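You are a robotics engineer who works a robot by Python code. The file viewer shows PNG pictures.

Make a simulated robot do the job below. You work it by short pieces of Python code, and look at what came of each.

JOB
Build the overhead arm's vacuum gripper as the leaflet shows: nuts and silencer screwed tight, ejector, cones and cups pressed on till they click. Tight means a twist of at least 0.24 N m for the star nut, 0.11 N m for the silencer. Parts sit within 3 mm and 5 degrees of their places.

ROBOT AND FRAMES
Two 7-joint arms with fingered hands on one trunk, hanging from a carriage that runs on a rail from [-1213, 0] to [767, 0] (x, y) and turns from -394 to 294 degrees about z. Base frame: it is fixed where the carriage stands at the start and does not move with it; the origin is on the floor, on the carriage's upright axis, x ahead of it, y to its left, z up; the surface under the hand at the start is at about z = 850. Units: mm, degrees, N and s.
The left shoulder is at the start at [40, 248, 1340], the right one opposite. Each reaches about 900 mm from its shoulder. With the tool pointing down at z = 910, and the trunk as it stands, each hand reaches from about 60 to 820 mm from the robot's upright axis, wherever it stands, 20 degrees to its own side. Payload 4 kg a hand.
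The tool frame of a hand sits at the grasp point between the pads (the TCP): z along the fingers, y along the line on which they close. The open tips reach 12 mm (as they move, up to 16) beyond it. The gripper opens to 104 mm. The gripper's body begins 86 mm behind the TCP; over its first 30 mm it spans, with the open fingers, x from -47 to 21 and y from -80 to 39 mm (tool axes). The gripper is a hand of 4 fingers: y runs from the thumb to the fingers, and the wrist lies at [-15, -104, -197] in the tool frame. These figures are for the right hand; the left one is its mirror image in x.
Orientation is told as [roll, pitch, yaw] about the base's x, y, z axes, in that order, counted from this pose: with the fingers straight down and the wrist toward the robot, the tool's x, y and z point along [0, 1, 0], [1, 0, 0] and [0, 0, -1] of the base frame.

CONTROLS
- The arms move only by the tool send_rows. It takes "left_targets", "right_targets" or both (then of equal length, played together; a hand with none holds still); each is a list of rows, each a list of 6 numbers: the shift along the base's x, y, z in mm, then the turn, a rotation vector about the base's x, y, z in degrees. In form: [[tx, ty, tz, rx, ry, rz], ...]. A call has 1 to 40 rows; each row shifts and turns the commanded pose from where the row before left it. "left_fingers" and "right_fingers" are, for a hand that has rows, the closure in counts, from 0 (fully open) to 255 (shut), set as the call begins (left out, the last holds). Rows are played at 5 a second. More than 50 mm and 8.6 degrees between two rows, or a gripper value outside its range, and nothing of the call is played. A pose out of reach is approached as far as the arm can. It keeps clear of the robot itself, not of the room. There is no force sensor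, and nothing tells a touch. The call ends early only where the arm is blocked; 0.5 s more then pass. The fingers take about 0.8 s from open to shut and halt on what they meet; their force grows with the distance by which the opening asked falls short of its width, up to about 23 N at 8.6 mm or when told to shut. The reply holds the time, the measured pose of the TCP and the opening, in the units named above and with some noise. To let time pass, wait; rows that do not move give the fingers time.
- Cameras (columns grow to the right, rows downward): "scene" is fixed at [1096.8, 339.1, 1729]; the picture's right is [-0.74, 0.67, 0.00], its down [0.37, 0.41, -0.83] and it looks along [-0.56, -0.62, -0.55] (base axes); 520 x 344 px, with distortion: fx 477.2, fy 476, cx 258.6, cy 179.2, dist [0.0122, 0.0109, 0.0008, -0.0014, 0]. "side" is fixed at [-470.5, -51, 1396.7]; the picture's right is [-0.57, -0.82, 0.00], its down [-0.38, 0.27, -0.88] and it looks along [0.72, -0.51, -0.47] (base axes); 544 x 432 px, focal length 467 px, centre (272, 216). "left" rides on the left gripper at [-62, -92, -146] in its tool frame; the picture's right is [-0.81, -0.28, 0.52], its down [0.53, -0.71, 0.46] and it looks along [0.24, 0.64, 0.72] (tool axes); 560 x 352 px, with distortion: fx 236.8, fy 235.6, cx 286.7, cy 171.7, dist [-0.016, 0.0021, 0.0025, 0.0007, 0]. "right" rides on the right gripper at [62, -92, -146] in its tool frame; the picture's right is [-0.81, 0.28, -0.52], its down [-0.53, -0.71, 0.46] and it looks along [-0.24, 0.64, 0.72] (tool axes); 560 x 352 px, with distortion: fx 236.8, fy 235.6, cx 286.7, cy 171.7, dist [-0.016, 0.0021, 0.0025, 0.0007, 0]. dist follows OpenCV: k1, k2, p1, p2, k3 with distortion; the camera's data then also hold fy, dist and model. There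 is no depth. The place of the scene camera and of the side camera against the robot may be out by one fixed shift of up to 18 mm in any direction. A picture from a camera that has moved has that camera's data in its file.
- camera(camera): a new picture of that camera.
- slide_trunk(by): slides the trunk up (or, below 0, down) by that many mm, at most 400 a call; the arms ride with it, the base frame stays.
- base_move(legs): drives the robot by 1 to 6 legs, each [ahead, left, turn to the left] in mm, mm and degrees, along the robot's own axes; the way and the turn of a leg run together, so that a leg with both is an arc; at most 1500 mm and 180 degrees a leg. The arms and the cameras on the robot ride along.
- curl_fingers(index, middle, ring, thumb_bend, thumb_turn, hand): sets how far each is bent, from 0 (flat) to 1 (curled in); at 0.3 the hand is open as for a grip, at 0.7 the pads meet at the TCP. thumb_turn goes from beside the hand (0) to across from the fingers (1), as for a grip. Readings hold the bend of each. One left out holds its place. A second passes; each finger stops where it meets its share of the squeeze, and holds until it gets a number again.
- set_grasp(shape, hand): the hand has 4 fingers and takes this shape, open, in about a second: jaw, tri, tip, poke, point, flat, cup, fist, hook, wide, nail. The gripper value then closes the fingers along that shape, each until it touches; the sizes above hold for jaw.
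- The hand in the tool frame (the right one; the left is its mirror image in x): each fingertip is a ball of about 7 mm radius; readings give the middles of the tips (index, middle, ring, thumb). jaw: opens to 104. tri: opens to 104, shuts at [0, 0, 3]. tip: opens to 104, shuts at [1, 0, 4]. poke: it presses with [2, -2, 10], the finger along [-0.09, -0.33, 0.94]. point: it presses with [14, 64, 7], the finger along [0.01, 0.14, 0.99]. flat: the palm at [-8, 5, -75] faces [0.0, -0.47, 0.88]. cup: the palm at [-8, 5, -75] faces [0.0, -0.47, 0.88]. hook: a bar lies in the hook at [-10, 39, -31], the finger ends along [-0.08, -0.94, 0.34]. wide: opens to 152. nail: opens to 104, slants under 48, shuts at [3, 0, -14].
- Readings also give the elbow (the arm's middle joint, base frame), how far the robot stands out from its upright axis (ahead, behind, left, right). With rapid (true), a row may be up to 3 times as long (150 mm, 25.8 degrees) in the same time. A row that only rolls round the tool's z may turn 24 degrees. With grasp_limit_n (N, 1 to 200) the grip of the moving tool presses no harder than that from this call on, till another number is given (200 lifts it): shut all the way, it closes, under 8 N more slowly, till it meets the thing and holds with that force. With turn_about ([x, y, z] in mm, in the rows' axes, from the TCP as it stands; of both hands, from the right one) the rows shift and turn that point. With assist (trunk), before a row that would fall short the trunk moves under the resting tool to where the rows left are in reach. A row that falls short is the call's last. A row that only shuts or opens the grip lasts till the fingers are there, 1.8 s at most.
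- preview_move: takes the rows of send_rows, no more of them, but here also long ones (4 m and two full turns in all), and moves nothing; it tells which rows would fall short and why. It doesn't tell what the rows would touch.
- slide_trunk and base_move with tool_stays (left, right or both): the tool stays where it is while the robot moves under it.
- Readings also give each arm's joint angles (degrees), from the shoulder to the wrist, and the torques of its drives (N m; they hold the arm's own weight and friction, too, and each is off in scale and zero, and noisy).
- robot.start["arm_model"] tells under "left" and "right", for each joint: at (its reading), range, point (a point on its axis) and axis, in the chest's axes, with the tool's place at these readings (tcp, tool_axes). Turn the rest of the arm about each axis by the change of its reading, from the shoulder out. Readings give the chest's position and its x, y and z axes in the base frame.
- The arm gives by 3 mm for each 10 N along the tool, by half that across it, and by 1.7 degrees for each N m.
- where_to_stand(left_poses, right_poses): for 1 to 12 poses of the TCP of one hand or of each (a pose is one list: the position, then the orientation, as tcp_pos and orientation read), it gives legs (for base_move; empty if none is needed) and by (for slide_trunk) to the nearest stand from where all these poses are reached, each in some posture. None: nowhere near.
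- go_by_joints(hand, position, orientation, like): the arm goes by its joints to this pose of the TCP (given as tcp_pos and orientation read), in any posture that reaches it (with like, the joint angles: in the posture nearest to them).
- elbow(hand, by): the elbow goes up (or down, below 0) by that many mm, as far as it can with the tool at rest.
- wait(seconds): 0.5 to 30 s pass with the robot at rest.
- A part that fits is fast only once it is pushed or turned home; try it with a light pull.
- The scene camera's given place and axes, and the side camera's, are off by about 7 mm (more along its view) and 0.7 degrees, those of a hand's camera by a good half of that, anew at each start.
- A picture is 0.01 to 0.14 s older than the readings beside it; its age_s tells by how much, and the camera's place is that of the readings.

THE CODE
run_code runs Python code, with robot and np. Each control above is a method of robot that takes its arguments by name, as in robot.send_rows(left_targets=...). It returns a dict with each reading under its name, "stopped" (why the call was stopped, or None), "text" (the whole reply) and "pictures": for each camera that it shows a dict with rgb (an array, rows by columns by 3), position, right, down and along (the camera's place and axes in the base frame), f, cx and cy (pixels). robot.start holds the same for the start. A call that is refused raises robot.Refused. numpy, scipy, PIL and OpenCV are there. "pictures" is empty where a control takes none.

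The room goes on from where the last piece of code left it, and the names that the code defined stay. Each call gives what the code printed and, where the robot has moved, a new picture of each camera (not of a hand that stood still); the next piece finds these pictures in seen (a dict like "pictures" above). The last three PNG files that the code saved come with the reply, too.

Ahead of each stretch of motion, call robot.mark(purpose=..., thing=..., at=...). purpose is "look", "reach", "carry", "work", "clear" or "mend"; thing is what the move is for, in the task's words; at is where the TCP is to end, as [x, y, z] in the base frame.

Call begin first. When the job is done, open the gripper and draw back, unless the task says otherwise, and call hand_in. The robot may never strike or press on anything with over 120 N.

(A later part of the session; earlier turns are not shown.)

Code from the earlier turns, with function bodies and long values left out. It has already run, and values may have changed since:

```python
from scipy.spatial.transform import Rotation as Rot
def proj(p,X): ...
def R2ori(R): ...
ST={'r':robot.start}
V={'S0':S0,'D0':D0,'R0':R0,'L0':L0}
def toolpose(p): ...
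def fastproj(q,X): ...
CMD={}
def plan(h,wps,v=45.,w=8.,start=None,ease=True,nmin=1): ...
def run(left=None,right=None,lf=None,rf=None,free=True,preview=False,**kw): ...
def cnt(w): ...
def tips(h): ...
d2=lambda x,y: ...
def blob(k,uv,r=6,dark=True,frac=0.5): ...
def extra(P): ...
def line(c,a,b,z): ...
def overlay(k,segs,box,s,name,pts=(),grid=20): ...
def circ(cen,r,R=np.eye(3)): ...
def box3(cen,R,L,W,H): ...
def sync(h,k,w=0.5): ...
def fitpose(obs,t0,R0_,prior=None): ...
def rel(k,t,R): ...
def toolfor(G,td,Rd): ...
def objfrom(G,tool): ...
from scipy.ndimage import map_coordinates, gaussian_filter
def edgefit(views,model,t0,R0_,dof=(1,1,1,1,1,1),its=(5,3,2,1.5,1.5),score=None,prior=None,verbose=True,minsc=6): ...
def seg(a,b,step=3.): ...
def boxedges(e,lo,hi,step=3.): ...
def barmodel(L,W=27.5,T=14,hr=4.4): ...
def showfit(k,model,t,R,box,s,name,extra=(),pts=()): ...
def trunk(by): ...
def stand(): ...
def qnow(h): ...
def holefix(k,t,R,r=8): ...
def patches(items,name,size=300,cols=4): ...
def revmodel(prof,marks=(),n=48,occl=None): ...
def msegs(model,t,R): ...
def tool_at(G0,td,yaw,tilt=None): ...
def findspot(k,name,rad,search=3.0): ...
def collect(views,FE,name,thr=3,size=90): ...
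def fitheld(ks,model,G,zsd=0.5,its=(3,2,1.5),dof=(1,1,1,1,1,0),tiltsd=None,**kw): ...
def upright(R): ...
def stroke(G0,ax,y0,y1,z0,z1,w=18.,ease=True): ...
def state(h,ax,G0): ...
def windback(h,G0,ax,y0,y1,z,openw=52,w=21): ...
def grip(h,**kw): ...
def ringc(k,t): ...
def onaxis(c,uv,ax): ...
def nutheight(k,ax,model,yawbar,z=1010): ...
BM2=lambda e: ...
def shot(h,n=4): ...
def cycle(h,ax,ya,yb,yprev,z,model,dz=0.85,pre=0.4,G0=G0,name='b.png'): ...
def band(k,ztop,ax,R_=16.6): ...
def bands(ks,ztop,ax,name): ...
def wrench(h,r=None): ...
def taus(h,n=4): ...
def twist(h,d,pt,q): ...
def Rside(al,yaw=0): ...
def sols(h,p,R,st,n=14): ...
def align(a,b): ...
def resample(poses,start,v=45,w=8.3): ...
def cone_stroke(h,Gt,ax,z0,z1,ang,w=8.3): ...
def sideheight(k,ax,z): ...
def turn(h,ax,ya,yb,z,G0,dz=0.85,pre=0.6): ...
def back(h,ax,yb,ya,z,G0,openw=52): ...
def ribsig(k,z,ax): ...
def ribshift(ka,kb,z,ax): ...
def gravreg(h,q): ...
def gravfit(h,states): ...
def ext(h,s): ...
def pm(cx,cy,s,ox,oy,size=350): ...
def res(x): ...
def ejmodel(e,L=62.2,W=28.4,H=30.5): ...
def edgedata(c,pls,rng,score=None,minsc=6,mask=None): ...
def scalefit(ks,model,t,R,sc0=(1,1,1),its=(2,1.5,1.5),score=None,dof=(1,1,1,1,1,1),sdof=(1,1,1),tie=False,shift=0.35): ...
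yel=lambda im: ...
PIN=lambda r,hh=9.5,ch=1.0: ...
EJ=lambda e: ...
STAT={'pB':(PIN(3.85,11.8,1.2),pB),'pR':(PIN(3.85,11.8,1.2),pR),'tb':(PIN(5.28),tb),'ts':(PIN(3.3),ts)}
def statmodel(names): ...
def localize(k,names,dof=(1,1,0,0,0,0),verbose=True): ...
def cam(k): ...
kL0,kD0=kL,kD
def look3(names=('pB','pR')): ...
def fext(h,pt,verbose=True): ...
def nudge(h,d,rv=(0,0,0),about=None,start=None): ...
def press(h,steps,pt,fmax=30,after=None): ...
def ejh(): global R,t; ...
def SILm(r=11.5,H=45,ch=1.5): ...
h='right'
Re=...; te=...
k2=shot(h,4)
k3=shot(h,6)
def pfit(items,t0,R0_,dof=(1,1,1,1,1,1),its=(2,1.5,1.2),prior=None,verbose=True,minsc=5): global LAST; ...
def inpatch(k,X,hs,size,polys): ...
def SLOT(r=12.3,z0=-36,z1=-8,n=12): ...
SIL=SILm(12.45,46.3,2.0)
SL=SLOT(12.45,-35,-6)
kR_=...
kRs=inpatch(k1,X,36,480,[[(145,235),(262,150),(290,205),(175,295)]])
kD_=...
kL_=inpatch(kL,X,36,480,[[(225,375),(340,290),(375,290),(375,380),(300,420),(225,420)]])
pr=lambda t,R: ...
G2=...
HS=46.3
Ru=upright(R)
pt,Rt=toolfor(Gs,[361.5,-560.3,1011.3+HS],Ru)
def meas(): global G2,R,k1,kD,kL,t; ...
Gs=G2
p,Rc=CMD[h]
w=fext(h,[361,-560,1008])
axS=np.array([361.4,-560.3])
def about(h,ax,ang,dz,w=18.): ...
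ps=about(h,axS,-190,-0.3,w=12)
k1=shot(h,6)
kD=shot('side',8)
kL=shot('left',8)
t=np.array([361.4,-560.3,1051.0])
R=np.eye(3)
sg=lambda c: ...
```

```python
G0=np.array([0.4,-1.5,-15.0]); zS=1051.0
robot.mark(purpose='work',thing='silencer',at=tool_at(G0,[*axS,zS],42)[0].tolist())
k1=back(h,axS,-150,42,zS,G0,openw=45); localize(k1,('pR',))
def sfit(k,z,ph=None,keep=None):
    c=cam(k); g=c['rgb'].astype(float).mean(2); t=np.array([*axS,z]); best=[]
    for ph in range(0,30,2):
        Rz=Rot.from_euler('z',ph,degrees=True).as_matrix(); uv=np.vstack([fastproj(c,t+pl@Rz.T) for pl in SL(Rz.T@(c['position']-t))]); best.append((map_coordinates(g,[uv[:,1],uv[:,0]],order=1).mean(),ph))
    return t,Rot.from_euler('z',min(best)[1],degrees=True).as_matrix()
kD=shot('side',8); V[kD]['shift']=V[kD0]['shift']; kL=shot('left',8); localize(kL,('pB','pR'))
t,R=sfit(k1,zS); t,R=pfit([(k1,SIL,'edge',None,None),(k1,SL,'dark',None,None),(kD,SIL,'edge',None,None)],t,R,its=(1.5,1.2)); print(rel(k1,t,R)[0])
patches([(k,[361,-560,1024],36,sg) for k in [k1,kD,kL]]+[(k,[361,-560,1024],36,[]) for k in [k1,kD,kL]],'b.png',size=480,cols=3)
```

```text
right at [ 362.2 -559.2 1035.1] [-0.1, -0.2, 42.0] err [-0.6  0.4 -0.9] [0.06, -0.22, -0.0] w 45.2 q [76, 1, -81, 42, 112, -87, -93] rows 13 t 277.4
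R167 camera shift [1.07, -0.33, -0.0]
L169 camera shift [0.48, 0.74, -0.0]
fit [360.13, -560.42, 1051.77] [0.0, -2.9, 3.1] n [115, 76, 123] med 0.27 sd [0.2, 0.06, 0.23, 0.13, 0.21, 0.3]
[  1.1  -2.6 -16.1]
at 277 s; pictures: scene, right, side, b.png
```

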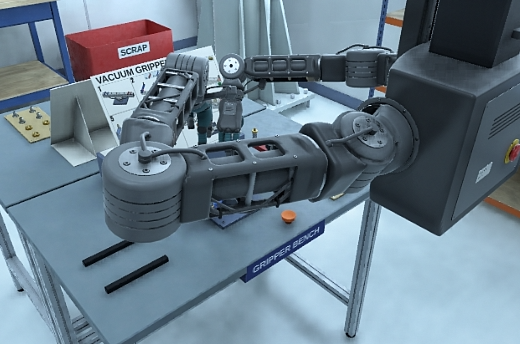

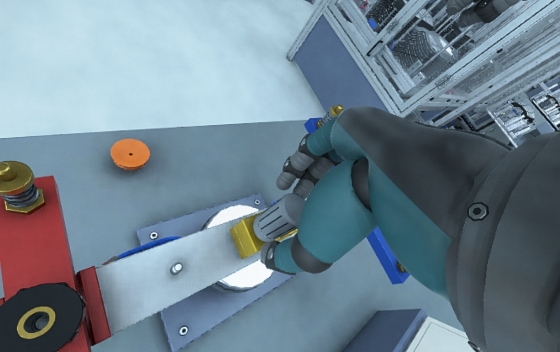

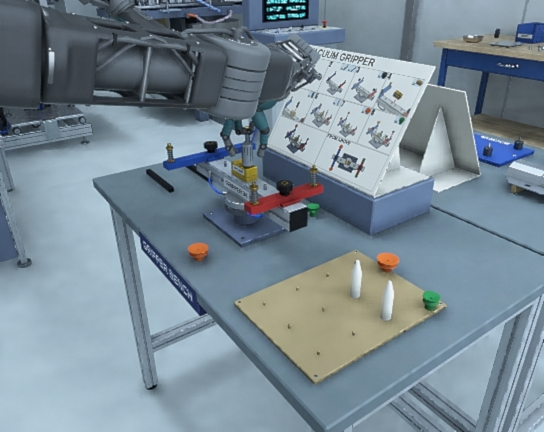

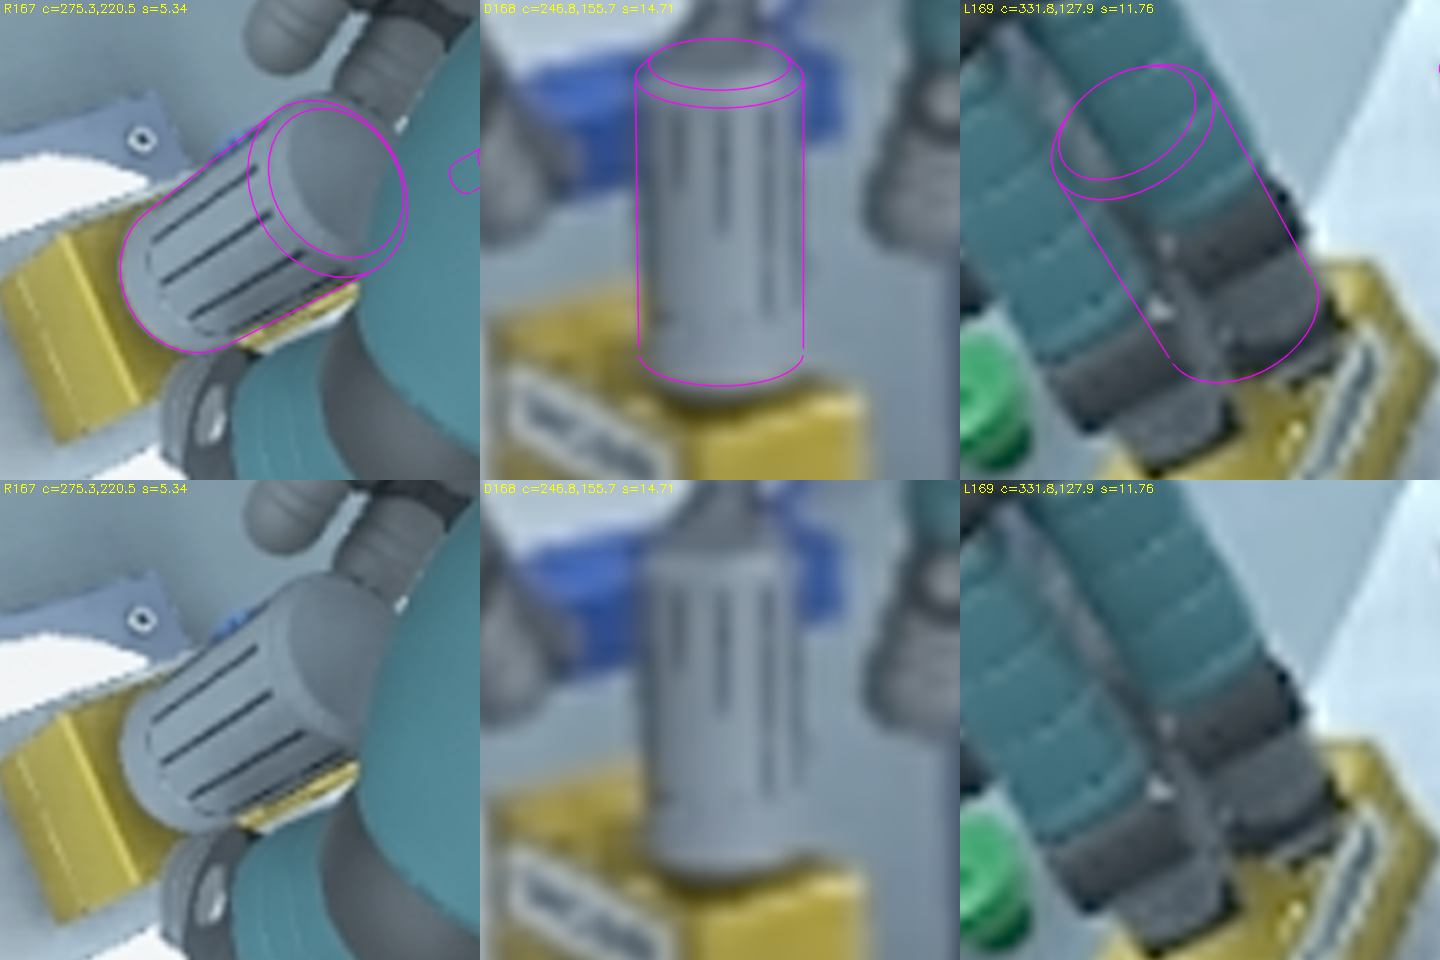

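```python
REC=[]; TOT=190
def zfit(k,z):
    "height of the silencer from the free outline in the hand picture and the side picture"
    t,R=sfit(k,z); t,R=pfit([(k,SIL,'edge',BOT(k,z),None),(k,SL,'dark',None,None)],t,R,dof=(0,0,1,0,0,1),its=(1.5,1.2),verbose=False); return t[2],Rot.from_matrix(R).as_euler('xyz',degrees=True)[2]%30
def BOT(k,z):
    c=cam(k); u=fastproj(c,np.array([[*axS,z-HS]]))[0]; return lambda uv:(np.linalg.norm(uv-u,axis=1)<22)&(uv[:,0]<u[0]-4)
print(zfit(k1,zS)); REC.append((TOT,k1,kD))
def cycle(ya=42,yb=-155,dz=0.68):
    global zS,TOT,k1,k2,k3,kD
    robot.mark(purpose='work',thing='silencer',at=tool_at(G0,[*axS,zS],yb)[0].tolist())
    grip(h); k2=shot(h,3)
    run(right=stroke(G0,axS,ya,yb,zS-0.6,zS-0.6-dz,w=18)); w=fext(h,[*axS,1006]); print('  tips',ST['r']['right_fingertips'],'tau',ST['r']['right_joint torques']); k3=shot(h,3)
    TOT+=ya-yb; zS-=dz
    if abs(w[5])>0.16: return False
    k1=back(h,axS,yb,ya,zS,G0,openw=45); localize(k1,('pR',)); kD=shot('side',10); V[kD]['shift']=V[kD0]['shift']; REC.append((TOT,k1,kD)); print('TOT',TOT,'zS',zS,'seen',zfit(k1,zS)); return True
for i in range(2):
    if not cycle(): break
patches([(k,[361,-560,1020],30,[]) for k in [r[1] for r in REC]+[r[2] for r in REC]],'b.png',size=400,cols=len(REC))
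```

```text
(np.float64(1053.415527120236), np.float64(3.168243235486105))
right at [ 362.  -559.6 1035.2] [-0.1, 0.0, 41.7] err [-0.4 -0.2 -0.7] [-0.1, 0.02, -0.27] w 15.4 q [77, 1, -81, 42, 112, -86, -92] rows 1 t 279.3
right at [ 360.8 -560.9 1035.4] [0.7, 0.1, -155.3] err [ 0.9 -0.3  0.7] [-0.59, -0.38, -0.3] w 13.5 q [78, -8, -90, 61, 51, -110, 131] rows 12 t 282.4
  hand pushes with [-1.3 -3.2 -2.6] twist 0.03
  tips [[7.9, 12.5, 4.1], [-10.5, 11.2, 3.6], [-25.2, -5.0, -65.8], [-2.3, -18.3, 3.4]] tau [16.52, 1.18, 5.56, 0.39, -0.9, -0.11, 0.08]
right at [ 361.  -559.8 1035.1] [0.0, -0.1, 42.0] err [-1.8 -0.2 -0.2] [0.07, -0.07, -0.0] w 45.0 q [78, 1, -84, 42, 114, -86, -93] rows 13 t 286.5
R172 camera shift [1.01, 0.67, -0.0]
TOT 387 zS 1050.32 seen (np.float64(1052.7538458053375), np.float64(17.10421619030376))
right at [ 362.2 -559.  1034.4] [0.3, 0.2, 41.9] err [-0.1  0.7 -1. ] [0.05, 0.35, -0.12] w 13.8 q [78, 0, -84, 42, 114, -86, -93] rows 1 t 288.6
right at [ 360.4 -561.9 1033.3] [0.2, 0.0, -155.2] err [ 0.5 -1.3 -0.7] [-0.18, -0.08, -0.2] w 13.1 q [78, -8, -91, 60, 52, -110, 131] rows 12 t 291.6
  hand pushes with [ 0.3 -1.4 -3.2] twist 0.04
  tips [[8.0, 12.6, 3.8], [-9.9, 13.5, 4.3], [-26.1, -4.4, -66.1], [-3.4, -16.8, 2.7]] tau [15.57, -0.42, 5.7, 1.12, -0.36, 0.09, -0.01]
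right at [ 364.3 -559.9 1033.6] [0.1, 0.2, 41.7] err [ 1.5 -0.3 -1. ] [-0.06, 0.22, -0.3] w 44.7 q [77, 0, -83, 42, 113, -86, -93] rows 13 t 296.0
R176 camera shift [-0.1, -0.91, -0.0]
TOT 584 zS 1049.6399999999999 seen (np.float64(1051.8709883913775), np.float64(7.427032415964141))
at 296 s; pictures: scene, side, b.png
```

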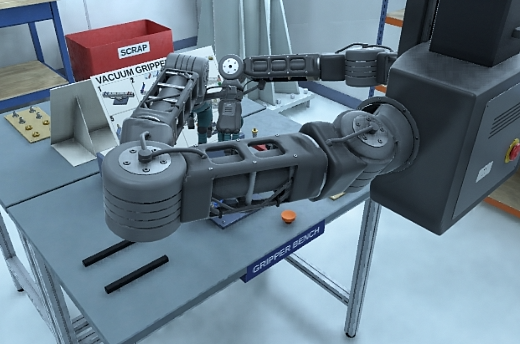

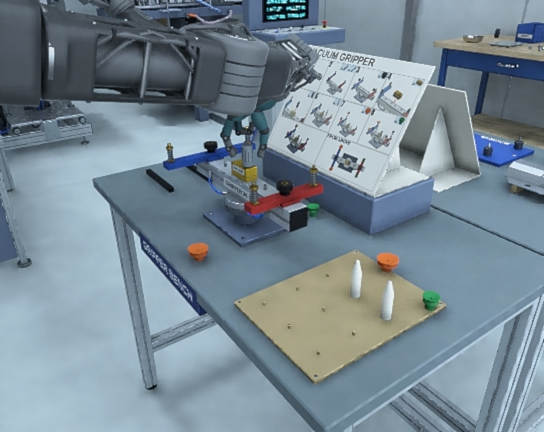

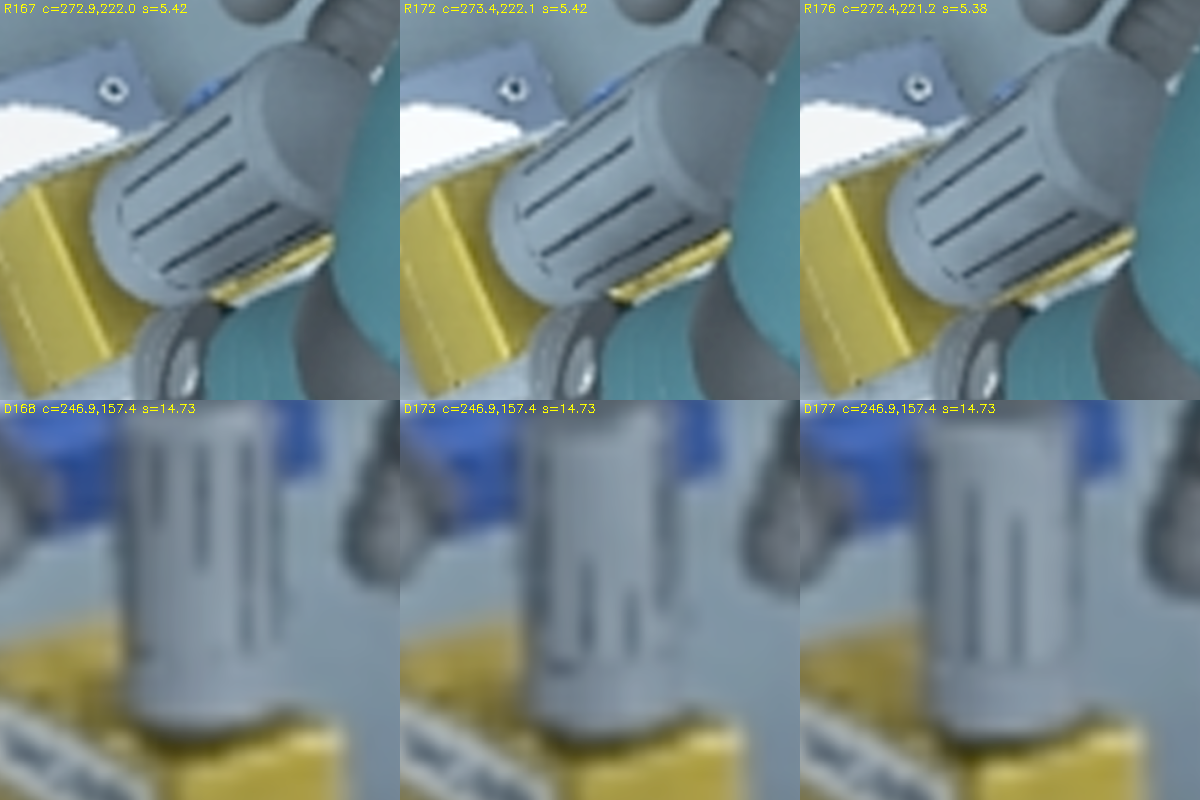

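```python
for i in range(3):
    if not cycle(): break
patches([(k,[361,-560,1020],30,[]) for k in [r[1] for r in REC[-3:]]+[r[2] for r in REC[-3:]]],'b.png',size=400,cols=3)
```

```text
right at [ 366.1 -559.3 1034.2] [0.1, 0.1, 41.7] err [ 2.8  0.1 -0.3] [0.05, 0.03, -0.2] w 13.9 q [77, 0, -83, 41, 113, -86, -93] rows 1 t 297.5
right at [ 358.  -558.8 1032. ] [0.3, 0.0, -155.0] err [-1.9  1.8 -1.4] [-0.27, -0.13, -0.0] w 10.6 q [77, -7, -90, 61, 51, -110, 131] rows 12 t 300.5
  hand pushes with [ 4.4 -9.7 -4.7] twist 0.04
  tips [[10.4, 12.0, 4.2], [-8.0, 10.9, 2.8], [-24.6, -3.9, -66.4], [-1.5, -19.1, 3.0]] tau [17.51, -0.04, 6.34, 0.64, -1.76, 1.87, 0.49]
right at [ 363.4 -561.1 1032.6] [-0.1, -0.1, 41.7] err [ 0.6 -1.5 -1.4] [-0.01, -0.14, -0.3] w 45.7 q [77, 0, -83, 41, 113, -86, -93] rows 13 t 304.6
R180 camera shift [0.46, -0.76, -0.0]
TOT 781 zS 1048.9599999999998 seen (np.float64(1051.3412335060345), np.float64(27.656831036017113))
right at [ 363.1 -561.  1032.8] [-0.2, 0.0, 42.2] err [ 0.1 -1.2 -0.7] [-0.16, -0.08, 0.34] w 18.1 q [77, 0, -83, 41, 113, -86, -94] rows 1 t 306.3
right at [ 359.4 -559.7 1032.9] [0.2, 0.2, -154.7] err [-0.5  0.9  0.2] [-0.1, -0.27, 0.3] w 14.3 q [77, -8, -90, 60, 50, -110, 130] rows 12 t 309.3
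  hand pushes with [ 1.7 -7.  -2.4] twist 0.01
  tips [[8.0, 12.9, 4.1], [-9.5, 12.3, 3.1], [-25.0, -6.1, -66.0], [-1.1, -18.0, 2.3]] tau [17.84, 0.65, 6.42, 0.55, -1.51, 0.93, 0.34]
right at [ 363.2 -560.3 1032.4] [0.0, -0.1, 42.3] err [ 0.4 -0.7 -0.9] [0.07, -0.07, 0.3] w 45.8 q [76, 0, -81, 41, 112, -87, -94] rows 13 t 313.3
R184 camera shift [0.98, -0.67, -0.0]
TOT 978 zS 1048.2799999999997 seen (np.float64(1050.5373708546601), np.float64(18.853333594459407))
right at [ 363.6 -559.7 1032.4] [0.0, 0.1, 42.1] err [ 0.9 -0.  -0.6] [-0.1, 0.08, 0.01] w 20.3 q [76, 0, -82, 41, 112, -86, -93] rows 1 t 315.0
right at [ 357.7 -560.  1029.6] [0.5, 0.0, -154.8] err [-2.2  0.6 -2.4] [-0.45, -0.21, 0.2] w 12.8 q [77, -7, -90, 61, 50, -110, 131] rows 12 t 318.0
  hand pushes with [ 4.8 -5.1 -0.7] twist -0.27
  tips [[7.8, 10.7, 2.6], [-7.6, 10.9, 3.1], [-25.6, -5.6, -65.5], [-12.0, -12.7, -0.1]] tau [18.01, -1.81, 7.48, 1.39, -0.99, 1.14, 0.51]
at 318 s; pictures: scene, right, side, b.png
```

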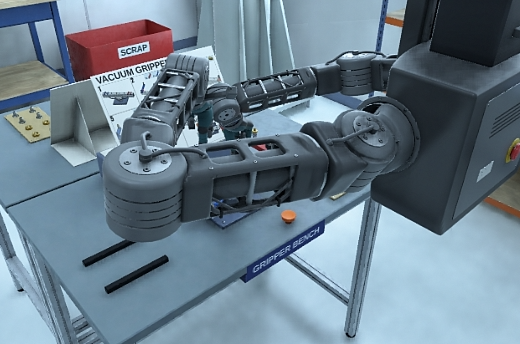

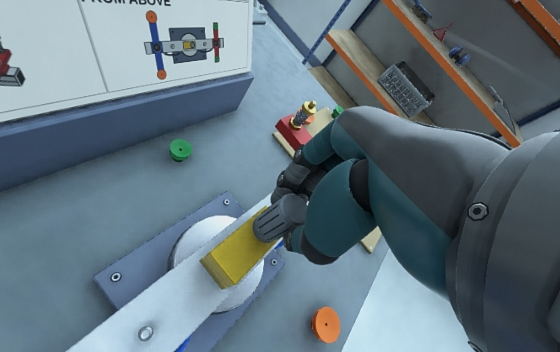

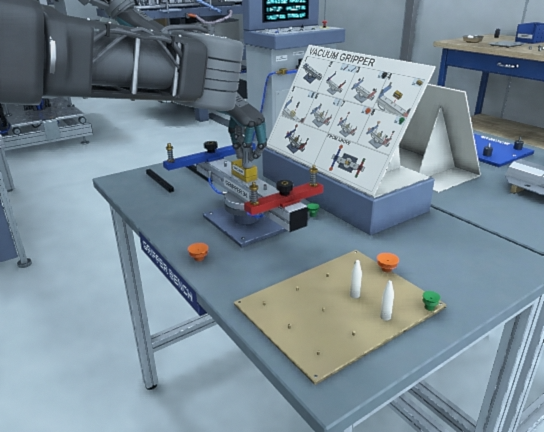

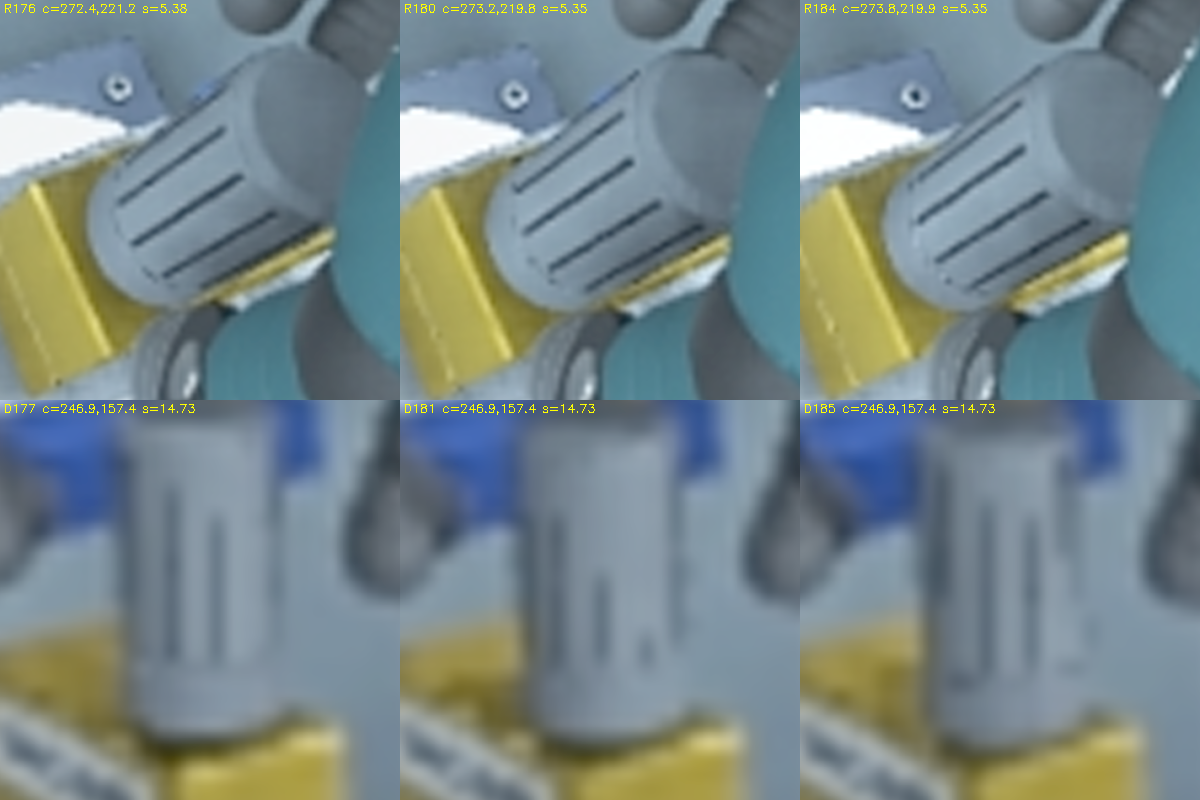

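```python
k1=shot(h,6); localize(k1,('pB',)); kD=shot('side',10); V[kD]['shift']=V[kD0]['shift']; kL=shot('left',8); localize(kL,('pB','pR'))
print(cam(k1)['tool'][0], zfit(k1,zS))
twist(h,ext(h,ST['r']),[*axS,1030],qnow(h))
te2,Re2=edgefit([cam(k) for k in (k1,kD,kL)],EJ,te,Re,dof=(1,1,1,0,0,1),its=(2,1.5,1.5),score=yel)
patches([(k,[365,-560,1015],42,[]) for k in [k1,kD,kL,k2,'D185','L166']],'b.png',size=480,cols=3)
```

```text
R188 camera shift [0.43, 0.05, -0.0]
L190 camera shift [-0.13, 0.27, -0.0]
[ 357.2 -559.5 1029.8] (np.float64(1050.0770568955677), np.float64(12.878676067043362))
force [ 5.3 -5.7 -0.9] torque [0.01, 0.0, -0.35] sd 0.1 res [-0.43, -0.22, 0.46, -0.31, -0.02, -0.01, -0.0]
fit [377.16, -559.11, 1001.16] [0.0, 0.0, 0.8] n 506 med 0.26 sd [0.05, 0.03, 0.09, 0.06]
at 318 s; pictures: b.png
```

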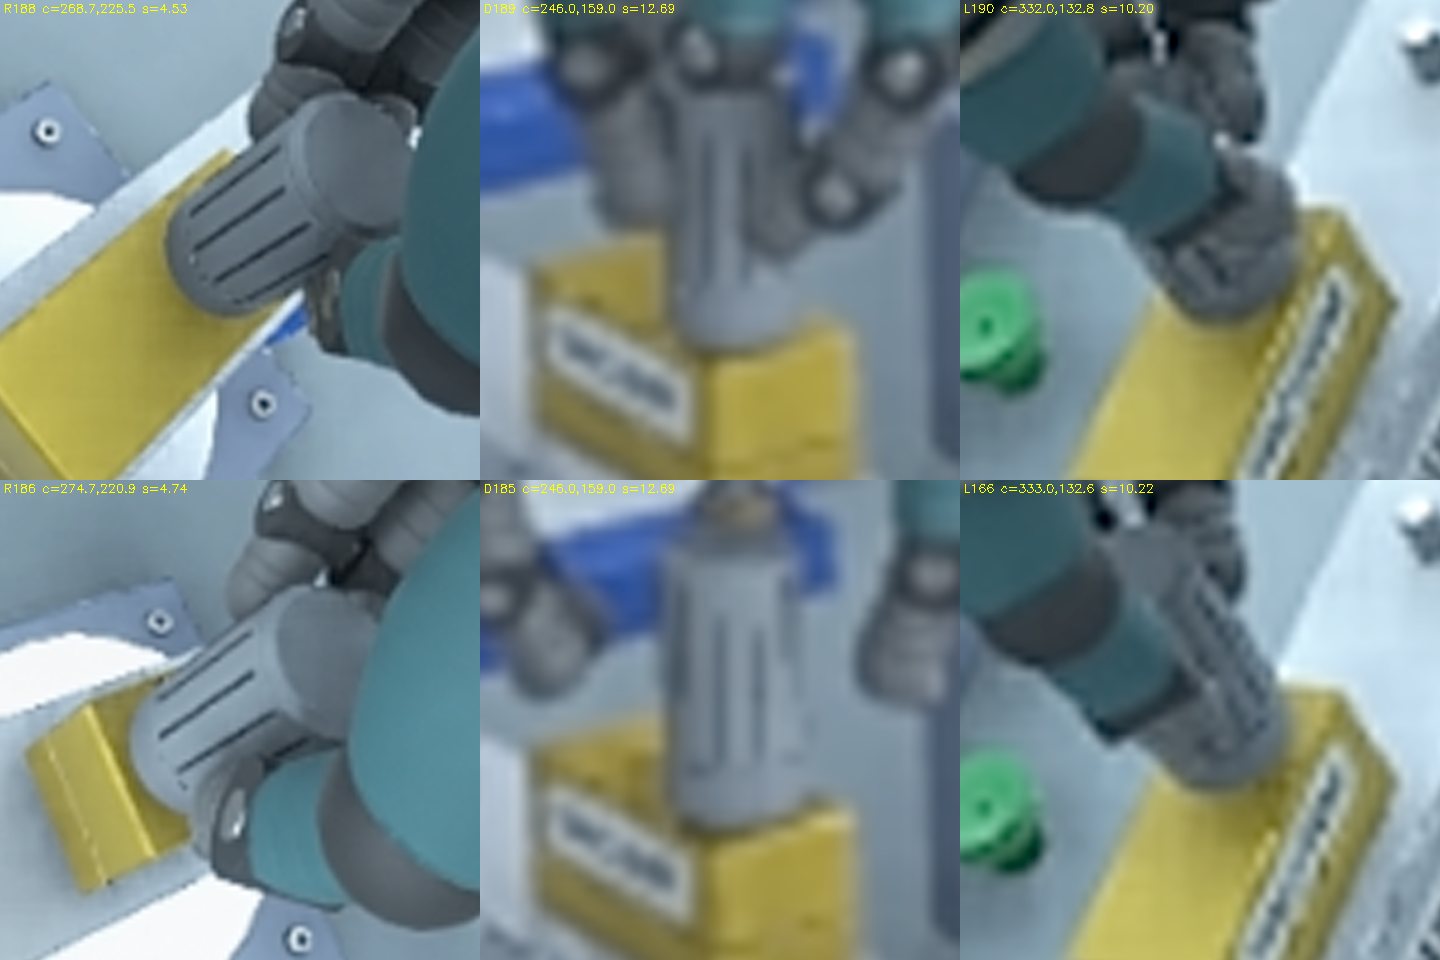

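```python
Ta=taus(h,5); qa=qnow(h); kA=k1
robot.mark(purpose='work',thing='silencer',at=CMD[h][0].tolist())
run(right=[tuple(CMD[h])]*2,rf=cnt(45))
Tb=taus(h,5)
twist(h,Ta-Tb,[*axS,1030],qa)
k1=shot(h,6); localize(k1,('pB',)); print(cam(k1)['tool'][0], zfit(k1,zS), zfit(kA,zS))
kD=shot('side',10); V[kD]['shift']=V[kD0]['shift']; kL=shot('left',8); localize(kL,('pB','pR'))
patches([(k,[365,-560,1015],42,[]) for k in [k1,kD,kL]],'b.png',size=480,cols=3)
```

```text
tau [18.9, -1.53, 7.6, 1.22, -1.67, 2.24, 0.59] sd [0.4, 0.18, 0.13, 0.18, 0.3, 0.49, 0.04] pos [ 356.  -558.7 1030.3] [0.77, 0.57, 0.3] [0.23, -0.05, -154.95]
right at [ 360.6 -562.6 1030.3] [0.4, 0.2, -155.1] err [ 0.7 -2.  -1.7] [-0.28, -0.35, -0.1] w 45.9 q [77, -8, -90, 60, 50, -110, 131] rows 2 t 321.9
tau [16.64, -0.44, 6.17, 1.96, -0.32, -0.3, -0.03] sd [0.21, 0.24, 0.04, 0.12, 0.02, 0.01, 0.02] pos [ 360.5 -562.5 1030.2] [0.04, 0.04, 0.04] [0.32, 0.2, -155.1]
force [  8.  -10.6  -1.9] torque [-0.0, -0.0, -0.24] sd 0.1 res [-0.07, -0.04, 0.07, -0.06, -0.0, -0.0, -0.0]
R191 camera shift [1.04, -0.25, -0.0]
[ 360.8 -562.5 1030.4] (np.float64(1047.5527500814924), np.float64(5.6730688722393445)) (np.float64(1050.0770568955677), np.float64(12.878676067043362))
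L193 camera shift [0.79, 0.19, -0.0]
at 324 s; pictures: scene, right, side, b.png
```

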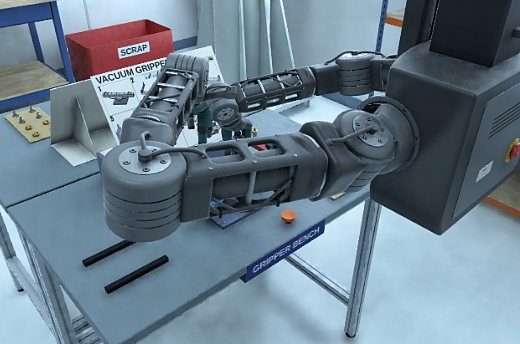

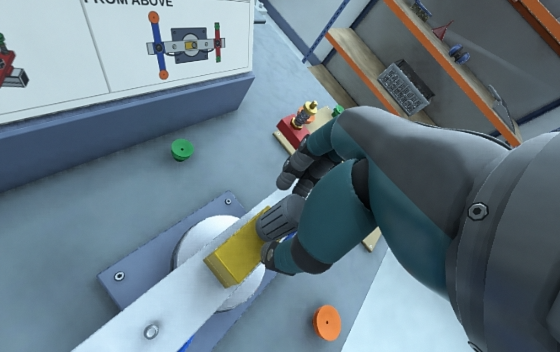

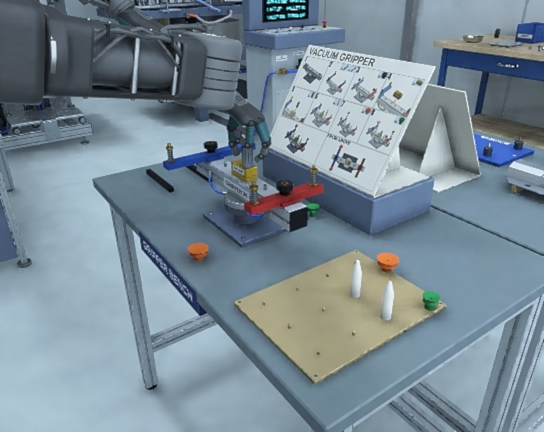

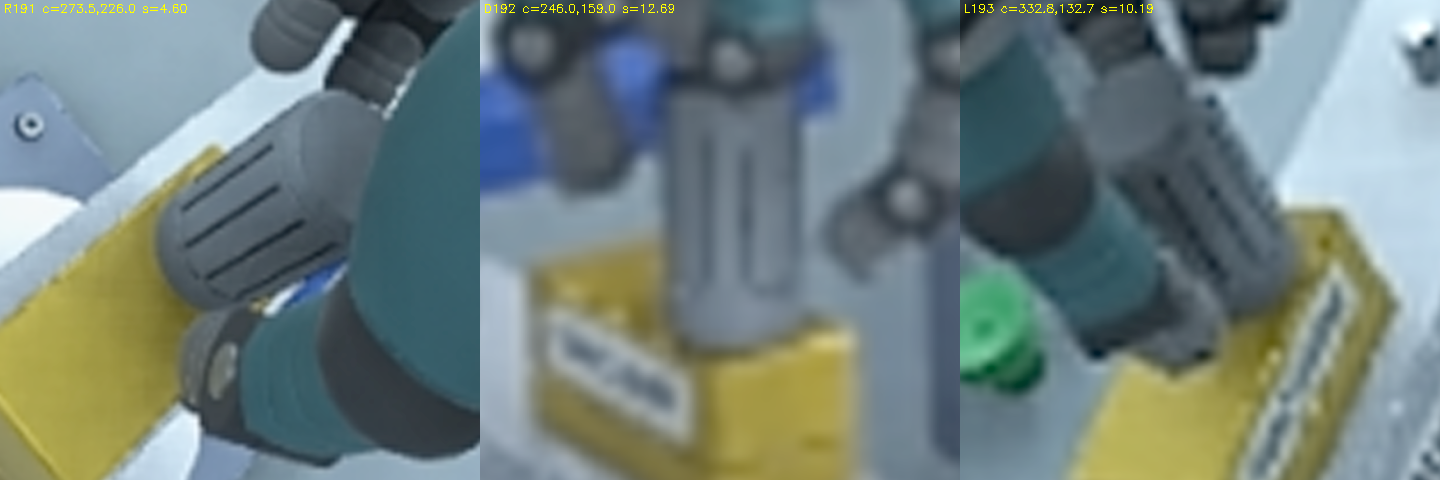

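```python
zS=1047.0
robot.mark(purpose='work',thing='silencer',at=tool_at(G0,[*axS,zS],-90)[0].tolist())
sync(h,k1,0.6)
run(right=stroke(G0,axS,-155,-90,zS,zS,w=18))
k1=shot(h,6); localize(k1,('pB',)); print(cam(k1)['tool'][0],CMD[h][0])
def pfree(k,z=1047.0):
    t,R=sfit(k,z); t,R=pfit([(k,SIL,'edge',BOT(k,z),None),(k,SL,'dark',None,None),(k,SIL,'edge',None,None)],t,R,dof=(1,1,0,0,0,1),its=(1.5,1.2),verbose=False); return t,Rot.from_matrix(R).as_euler('xyz',degrees=True)[2]%30
t,ph=pfree(k1); print(t,ph,rel(k1,t,np.eye(3))[0])
Tb=taus(h,2)
patches([(k,[361,-560,1022],36,[]) for k in [k1]],'b.png',size=480,cols=1)
```

```text
right at [ 360.5 -562.2 1032.4] [-0.3, 0.1, -89.8] err [-0.5 -0.4  0.4] [0.1, 0.3, 0.2] w 45.9 q [82, 13, -98, 91, 45, -76, 87] rows 5 t 325.9
R194 camera shift [0.66, 0.85, -0.0]
[ 360.9 -561.  1032.6] [ 361.  -561.8 1032. ]
[ 361.  -560.7 1047. ] 7.775755849800202 [ -0.   -0.3 -14.4]
tau [16.07, 0.86, 8.39, 1.39, -0.44, 0.19, 0.0] sd [0.19, 0.27, 0.21, 0.18, 0.02, 0.04, 0.03] pos [ 360.4 -562.3 1032.4] [0.08, 0.09, 0.05] [-0.23, 0.23, -89.87]
at 327 s; pictures: scene, right, side, b.png
```

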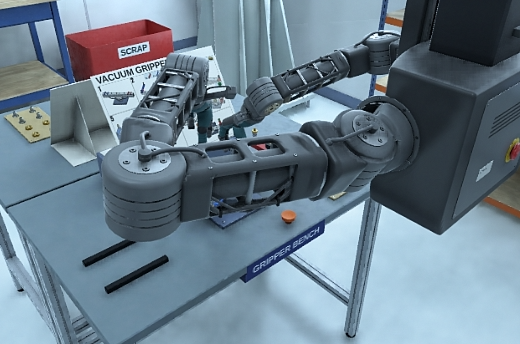

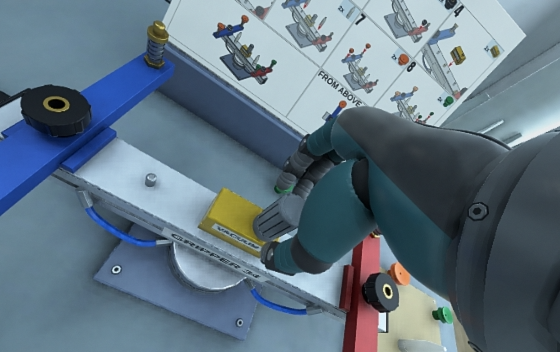

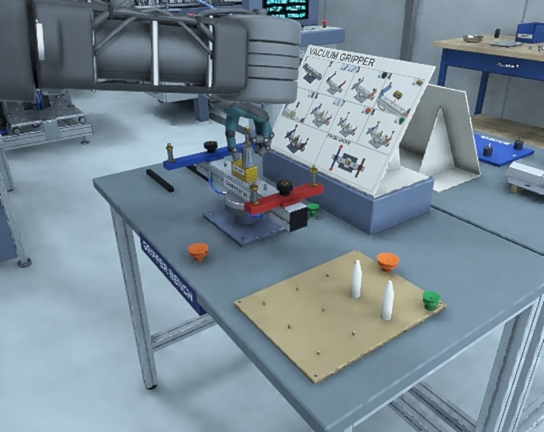

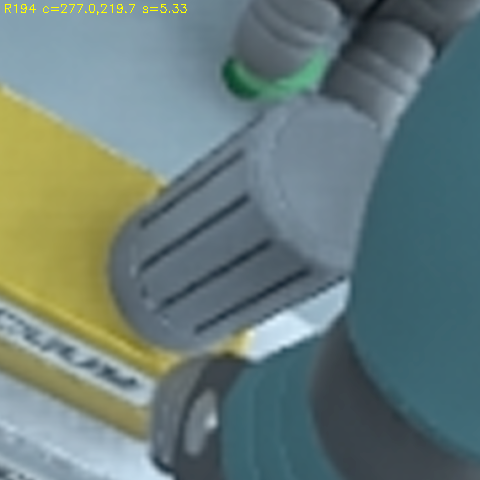

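```python
grip(h); print(ST['r']['right_fingertips']); twist(h,ext(h,ST['r']),[*axS,1030],qnow(h))
def phase(k,t0):
    t,R=sfit(k,t0[2]); t,R=pfit([(k,SL,'dark',None,None)],np.array(t0),R,dof=(0,0,0,0,0,1),its=(1.5,1.2),verbose=False); return Rot.from_matrix(R).as_euler('xyz',degrees=True)[2]%30
tSil=t.copy(); ks=[k1]
k2=shot(h,4); localize(k2,('pB',)); print('phase',phase(k2,tSil)); ks.append(k2)
for i in range(2):
    run(right=[nudge(h,[0,0,0],[0,0,-a],about=[*axS,0]) for a in (4,8)]); print(ST['r']['right_fingertips']); w=twist(h,ext(h,ST['r']),[*axS,1030],qnow(h))
    k2=shot(h,4); localize(k2,('pB',)); print('phase',phase(k2,tSil)); ks.append(k2)
    if w[5]<-0.3: break
patches([(k,[361,-560,1022],36,[]) for k in ks],'b.png',size=360,cols=4)
```

```text
right at [ 361.5 -561.6 1031.3] [-0.2, 0.3, -89.9] err [ 0.5  0.2 -0.7] [0.3, 0.2, 0.1] w 17.5 q [82, 13, -98, 90, 45, -76, 87] rows 1 t 328.8
[[8.7, 12.3, 3.1], [-9.1, 12.4, 3.5], [-25.1, -7.5, -60.3], [-0.7, -17.7, 2.3]]
force [ 0.7 -0.2  0.2] torque [0.02, -0.02, 0.02] sd 0.1 res [-0.2, 0.53, 0.32, -0.04, 0.02, 0.02, -0.0]
R195 camera shift [0.04, 0.55, -0.0]
phase 6.217623958462419
right at [ 361.6 -561.7 1031.7] [-0.2, 0.2, -98.0] err [ 0.8  0.  -0.3] [0.23, 0.17, 0.0] w 15.6 q [81, 11, -97, 88, 44, -82, 93] rows 2 t 329.7
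[[10.5, 11.8, 4.5], [-7.9, 13.2, 3.5], [-24.7, -5.0, -64.8], [-2.1, -19.0, 2.5]]
force [ 0.  -0.1  0.3] torque [0.01, -0.02, -0.03] sd 0.1 res [-0.31, 0.41, 0.34, 0.05, 0.01, 0.01, -0.0]
R196 camera shift [0.87, -0.21, -0.0]
phase 6.250517373134594
right at [ 361.7 -561.8 1031.7] [0.0, 0.2, -105.7] err [ 1.1 -0.2 -0.3] [0.19, -0.05, 0.3] w 14.4 q [82, 9, -97, 86, 45, -86, 99] rows 2 t 330.5
[[9.6, 12.5, 3.1], [-6.9, 14.0, 4.1], [-25.4, -4.7, -65.6], [-2.8, -18.4, 1.0]]
force [-1.2 -1.1  0.2] torque [0.01, 0.0, -0.08] sd 0.1 res [-0.43, -0.15, 0.45, -0.34, 0.0, -0.01, -0.0]
R197 camera shift [0.27, -0.05, -0.0]
phase 6.487365086371049
at 331 s; pictures: scene, right, side, b.png
```

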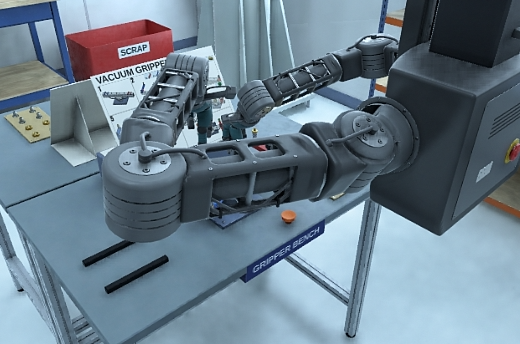

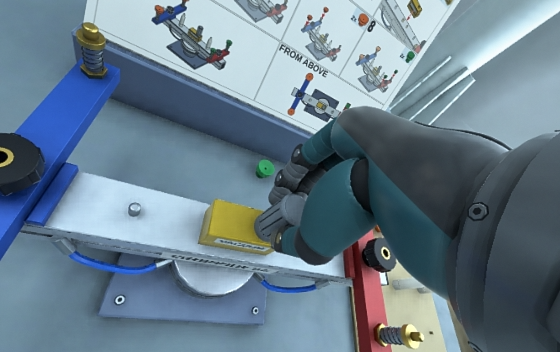

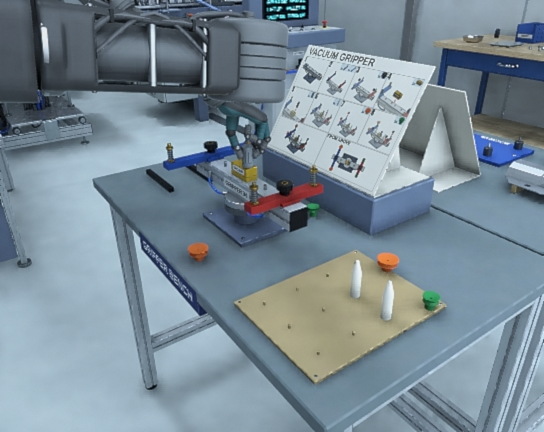

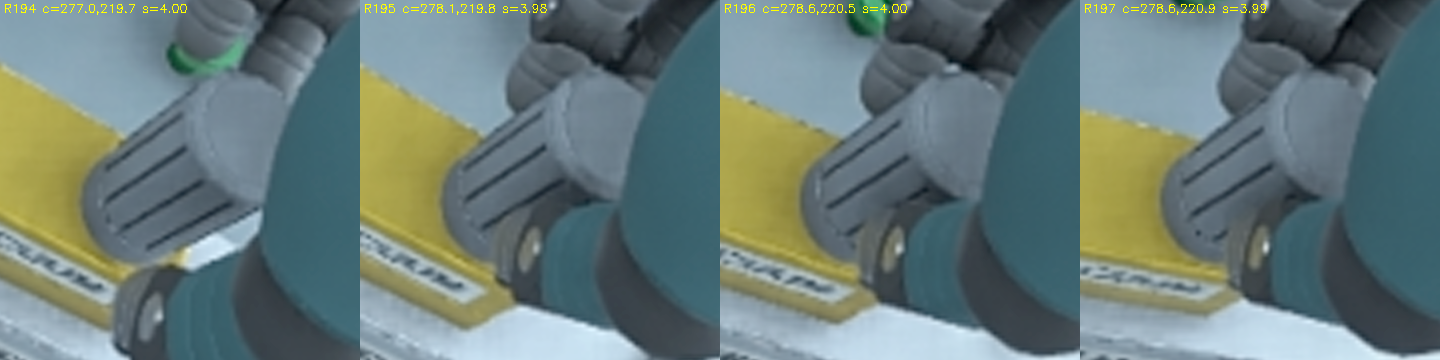

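```python
for i in range(3):
    run(right=[nudge(h,[0,0,0],[0,0,-a],about=[*axS,0]) for a in (4,8)]); print(ST['r']['right_fingertips'],ST['r']['right_joint torques']); w=twist(h,ext(h,ST['r']),[*axS,1030],qnow(h))
    k2=shot(h,4); localize(k2,('pB',)); print('phase',phase(k2,tSil)); ks.append(k2)
    if w[5]<-0.2: break
patches([(k,[361,-560,1022],36,[]) for k in ks[-4:]],'b.png',size=360,cols=4)
```

```text
right at [ 361.3 -561.2 1031.6] [0.0, 0.2, -113.4] err [ 0.9  0.3 -0.4] [0.18, -0.08, 0.6] w 14.2 q [81, 6, -96, 83, 46, -91, 105] rows 2 t 331.4
[[9.6, 12.5, 3.1], [-8.8, 12.7, 3.2], [-25.4, -4.7, -65.6], [-4.5, -17.0, 1.4]] [15.87, 1.27, 7.94, 0.54, -0.61, -0.41, 0.25]
force [-0.8 -0.8 -0.4] torque [0.0, 0.01, -0.35] sd 0.1 res [-0.91, -0.18, 0.66, -0.19, -0.02, -0.02, -0.0]
R198 camera shift [0.74, -0.53, -0.0]
phase 7.3376344414657355
at 331 s; pictures: scene, right, side, b.png
```

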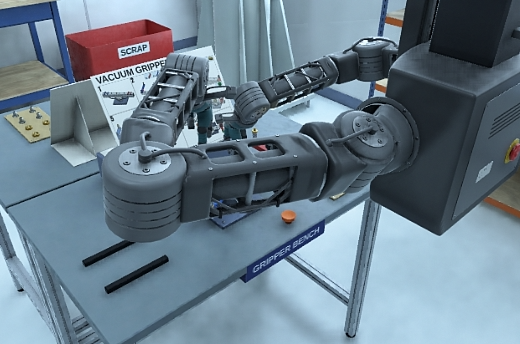

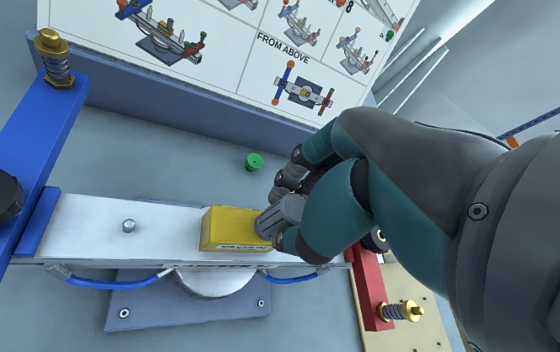

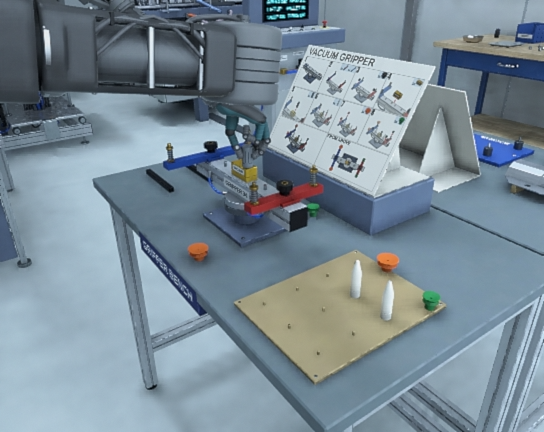

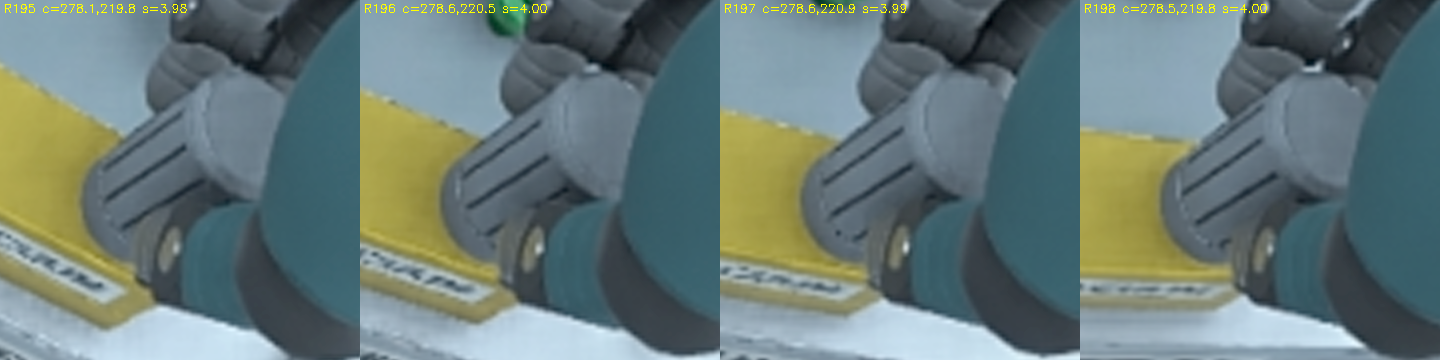

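```python
def bestviews(X,n=8,excl=()):
    it=[]
    for k in V:
        c=cam(k); d=(np.array(X)-c['position'])@c['along']
        if d>30 and k not in excl:
            uv=proj(c,X)[0]
            if 15<uv[0]<c['rgb'].shape[1]-15 and 15<uv[1]<c['rgb'].shape[0]-15: it.append((d/c['f'],k))
    it.sort(); return [k for _,k in it[:n]]
Xc=np.array([12.5,-565.2,895]); print(bestviews(Xc,30))
patches([(k,Xc,50,[]) for k in ['R150','R152','L21','L22','L16','R2','R61',kD]],'a.png',size=350)
```

```text
['L21', 'R114', 'R113', 'L20', 'R64', 'R63', 'L22', 'R111', 'R115', 'R102', 'R150', 'R65', 'R2', 'R62', 'R103', 'R104', 'R105', 'R61', 'R106', 'L18', 'L1', 'R97', 'R85', 'R81', 'R93', 'R89', 'R196', 'L17', 'R107', 'R60']
at 331 s; pictures: a.png
```

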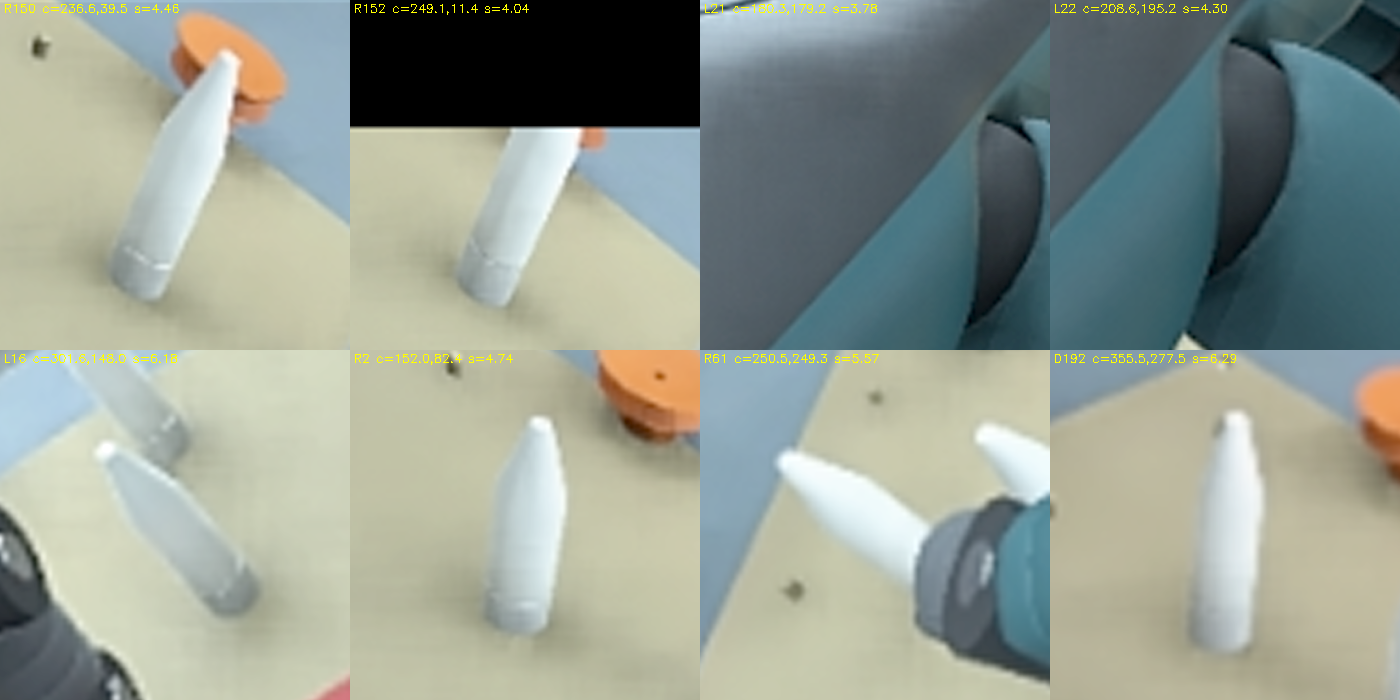

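```python
def CONEm(r=9,H=77,ht=25,rt=2.8): return revmodel([(r,-H),(r,-ht),(rt,0)],n=24)
def sil_only(model_prof):
    pass
blu=lambda im:(im[...,2]*2-im[...,0])
tC=[]
for X0,vs in (([12.5,-565.2,932.3],['R150','R2','L16',kD,'R60']),([-62.5,-565.4,932.1],['R150','R2','R152',kD,'R60'])):
    for ht in (22,26,30):
        t,R,sc=scalefit(vs,CONEm(9,77,ht,2.8),np.array(X0),np.eye(3),dof=(1,1,1,0,0,0),sdof=(1,0,1),tie=True,its=(2,1.5,1.5),shift=0.6); print(ht,9*sc[0],77*sc[2])
    tC.append(t)
CONE=CONEm(9*sc[0],77*sc[2],26,2.8)
sg=lambda c:[tt_+pl for tt_ in tC for pl in CONE(c['position']-tt_)]
patches([(k,tC[0]-[0,0,38],50,sg) for k in ['R150','R2','L16',kD]]+[(k,tC[1]-[0,0,38],50,sg) for k in ['R150','R2','R152',kD]],'a.png',size=380)
```

```text
fit [11.67, -565.38, 931.7] [0.0, 0.0, 0.0] scale [0.983, 0.983, 0.973] med 0.1 shifts [0.1, 0.3, 0.2, 0.0, 0.3]
22 8.846184861730324 74.94211806494643
fit [11.73, -565.36, 931.83] [0.0, 0.0, 0.0] scale [1.002, 1.002, 0.97] med 0.08 shifts [0.1, 0.3, 0.2, 0.0, 0.3]
26 9.017499327793166 74.6780042025557
fit [11.7, -565.36, 931.96] [0.0, 0.0, 0.0] scale [1.012, 1.012, 0.966] med 0.09 shifts [0.1, 0.3, 0.2, 0.1, 0.3]
30 9.109025148760749 74.34393201125998
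fit [-63.62, -564.61, 932.33] [0.0, 0.0, 0.0] scale [0.996, 0.996, 0.966] med 0.11 shifts [0.3, 0.5, 0.3, 0.5, 0.2]
22 8.966604418344712 74.40310836115768
fit [-63.52, -564.75, 932.44] [0.0, 0.0, 0.0] scale [1.015, 1.015, 0.965] med 0.09 shifts [0.3, 0.4, 0.3, 0.5, 0.3]
26 9.138281842671734 74.31085097256266
fit [-63.51, -564.9, 932.56] [0.0, 0.0, 0.0] scale [1.025, 1.025, 0.964] med 0.11 shifts [0.3, 0.5, 0.4, 0.5, 0.3]
30 9.226275239337959 74.25343060325223
at 331 s; pictures: a.png
```

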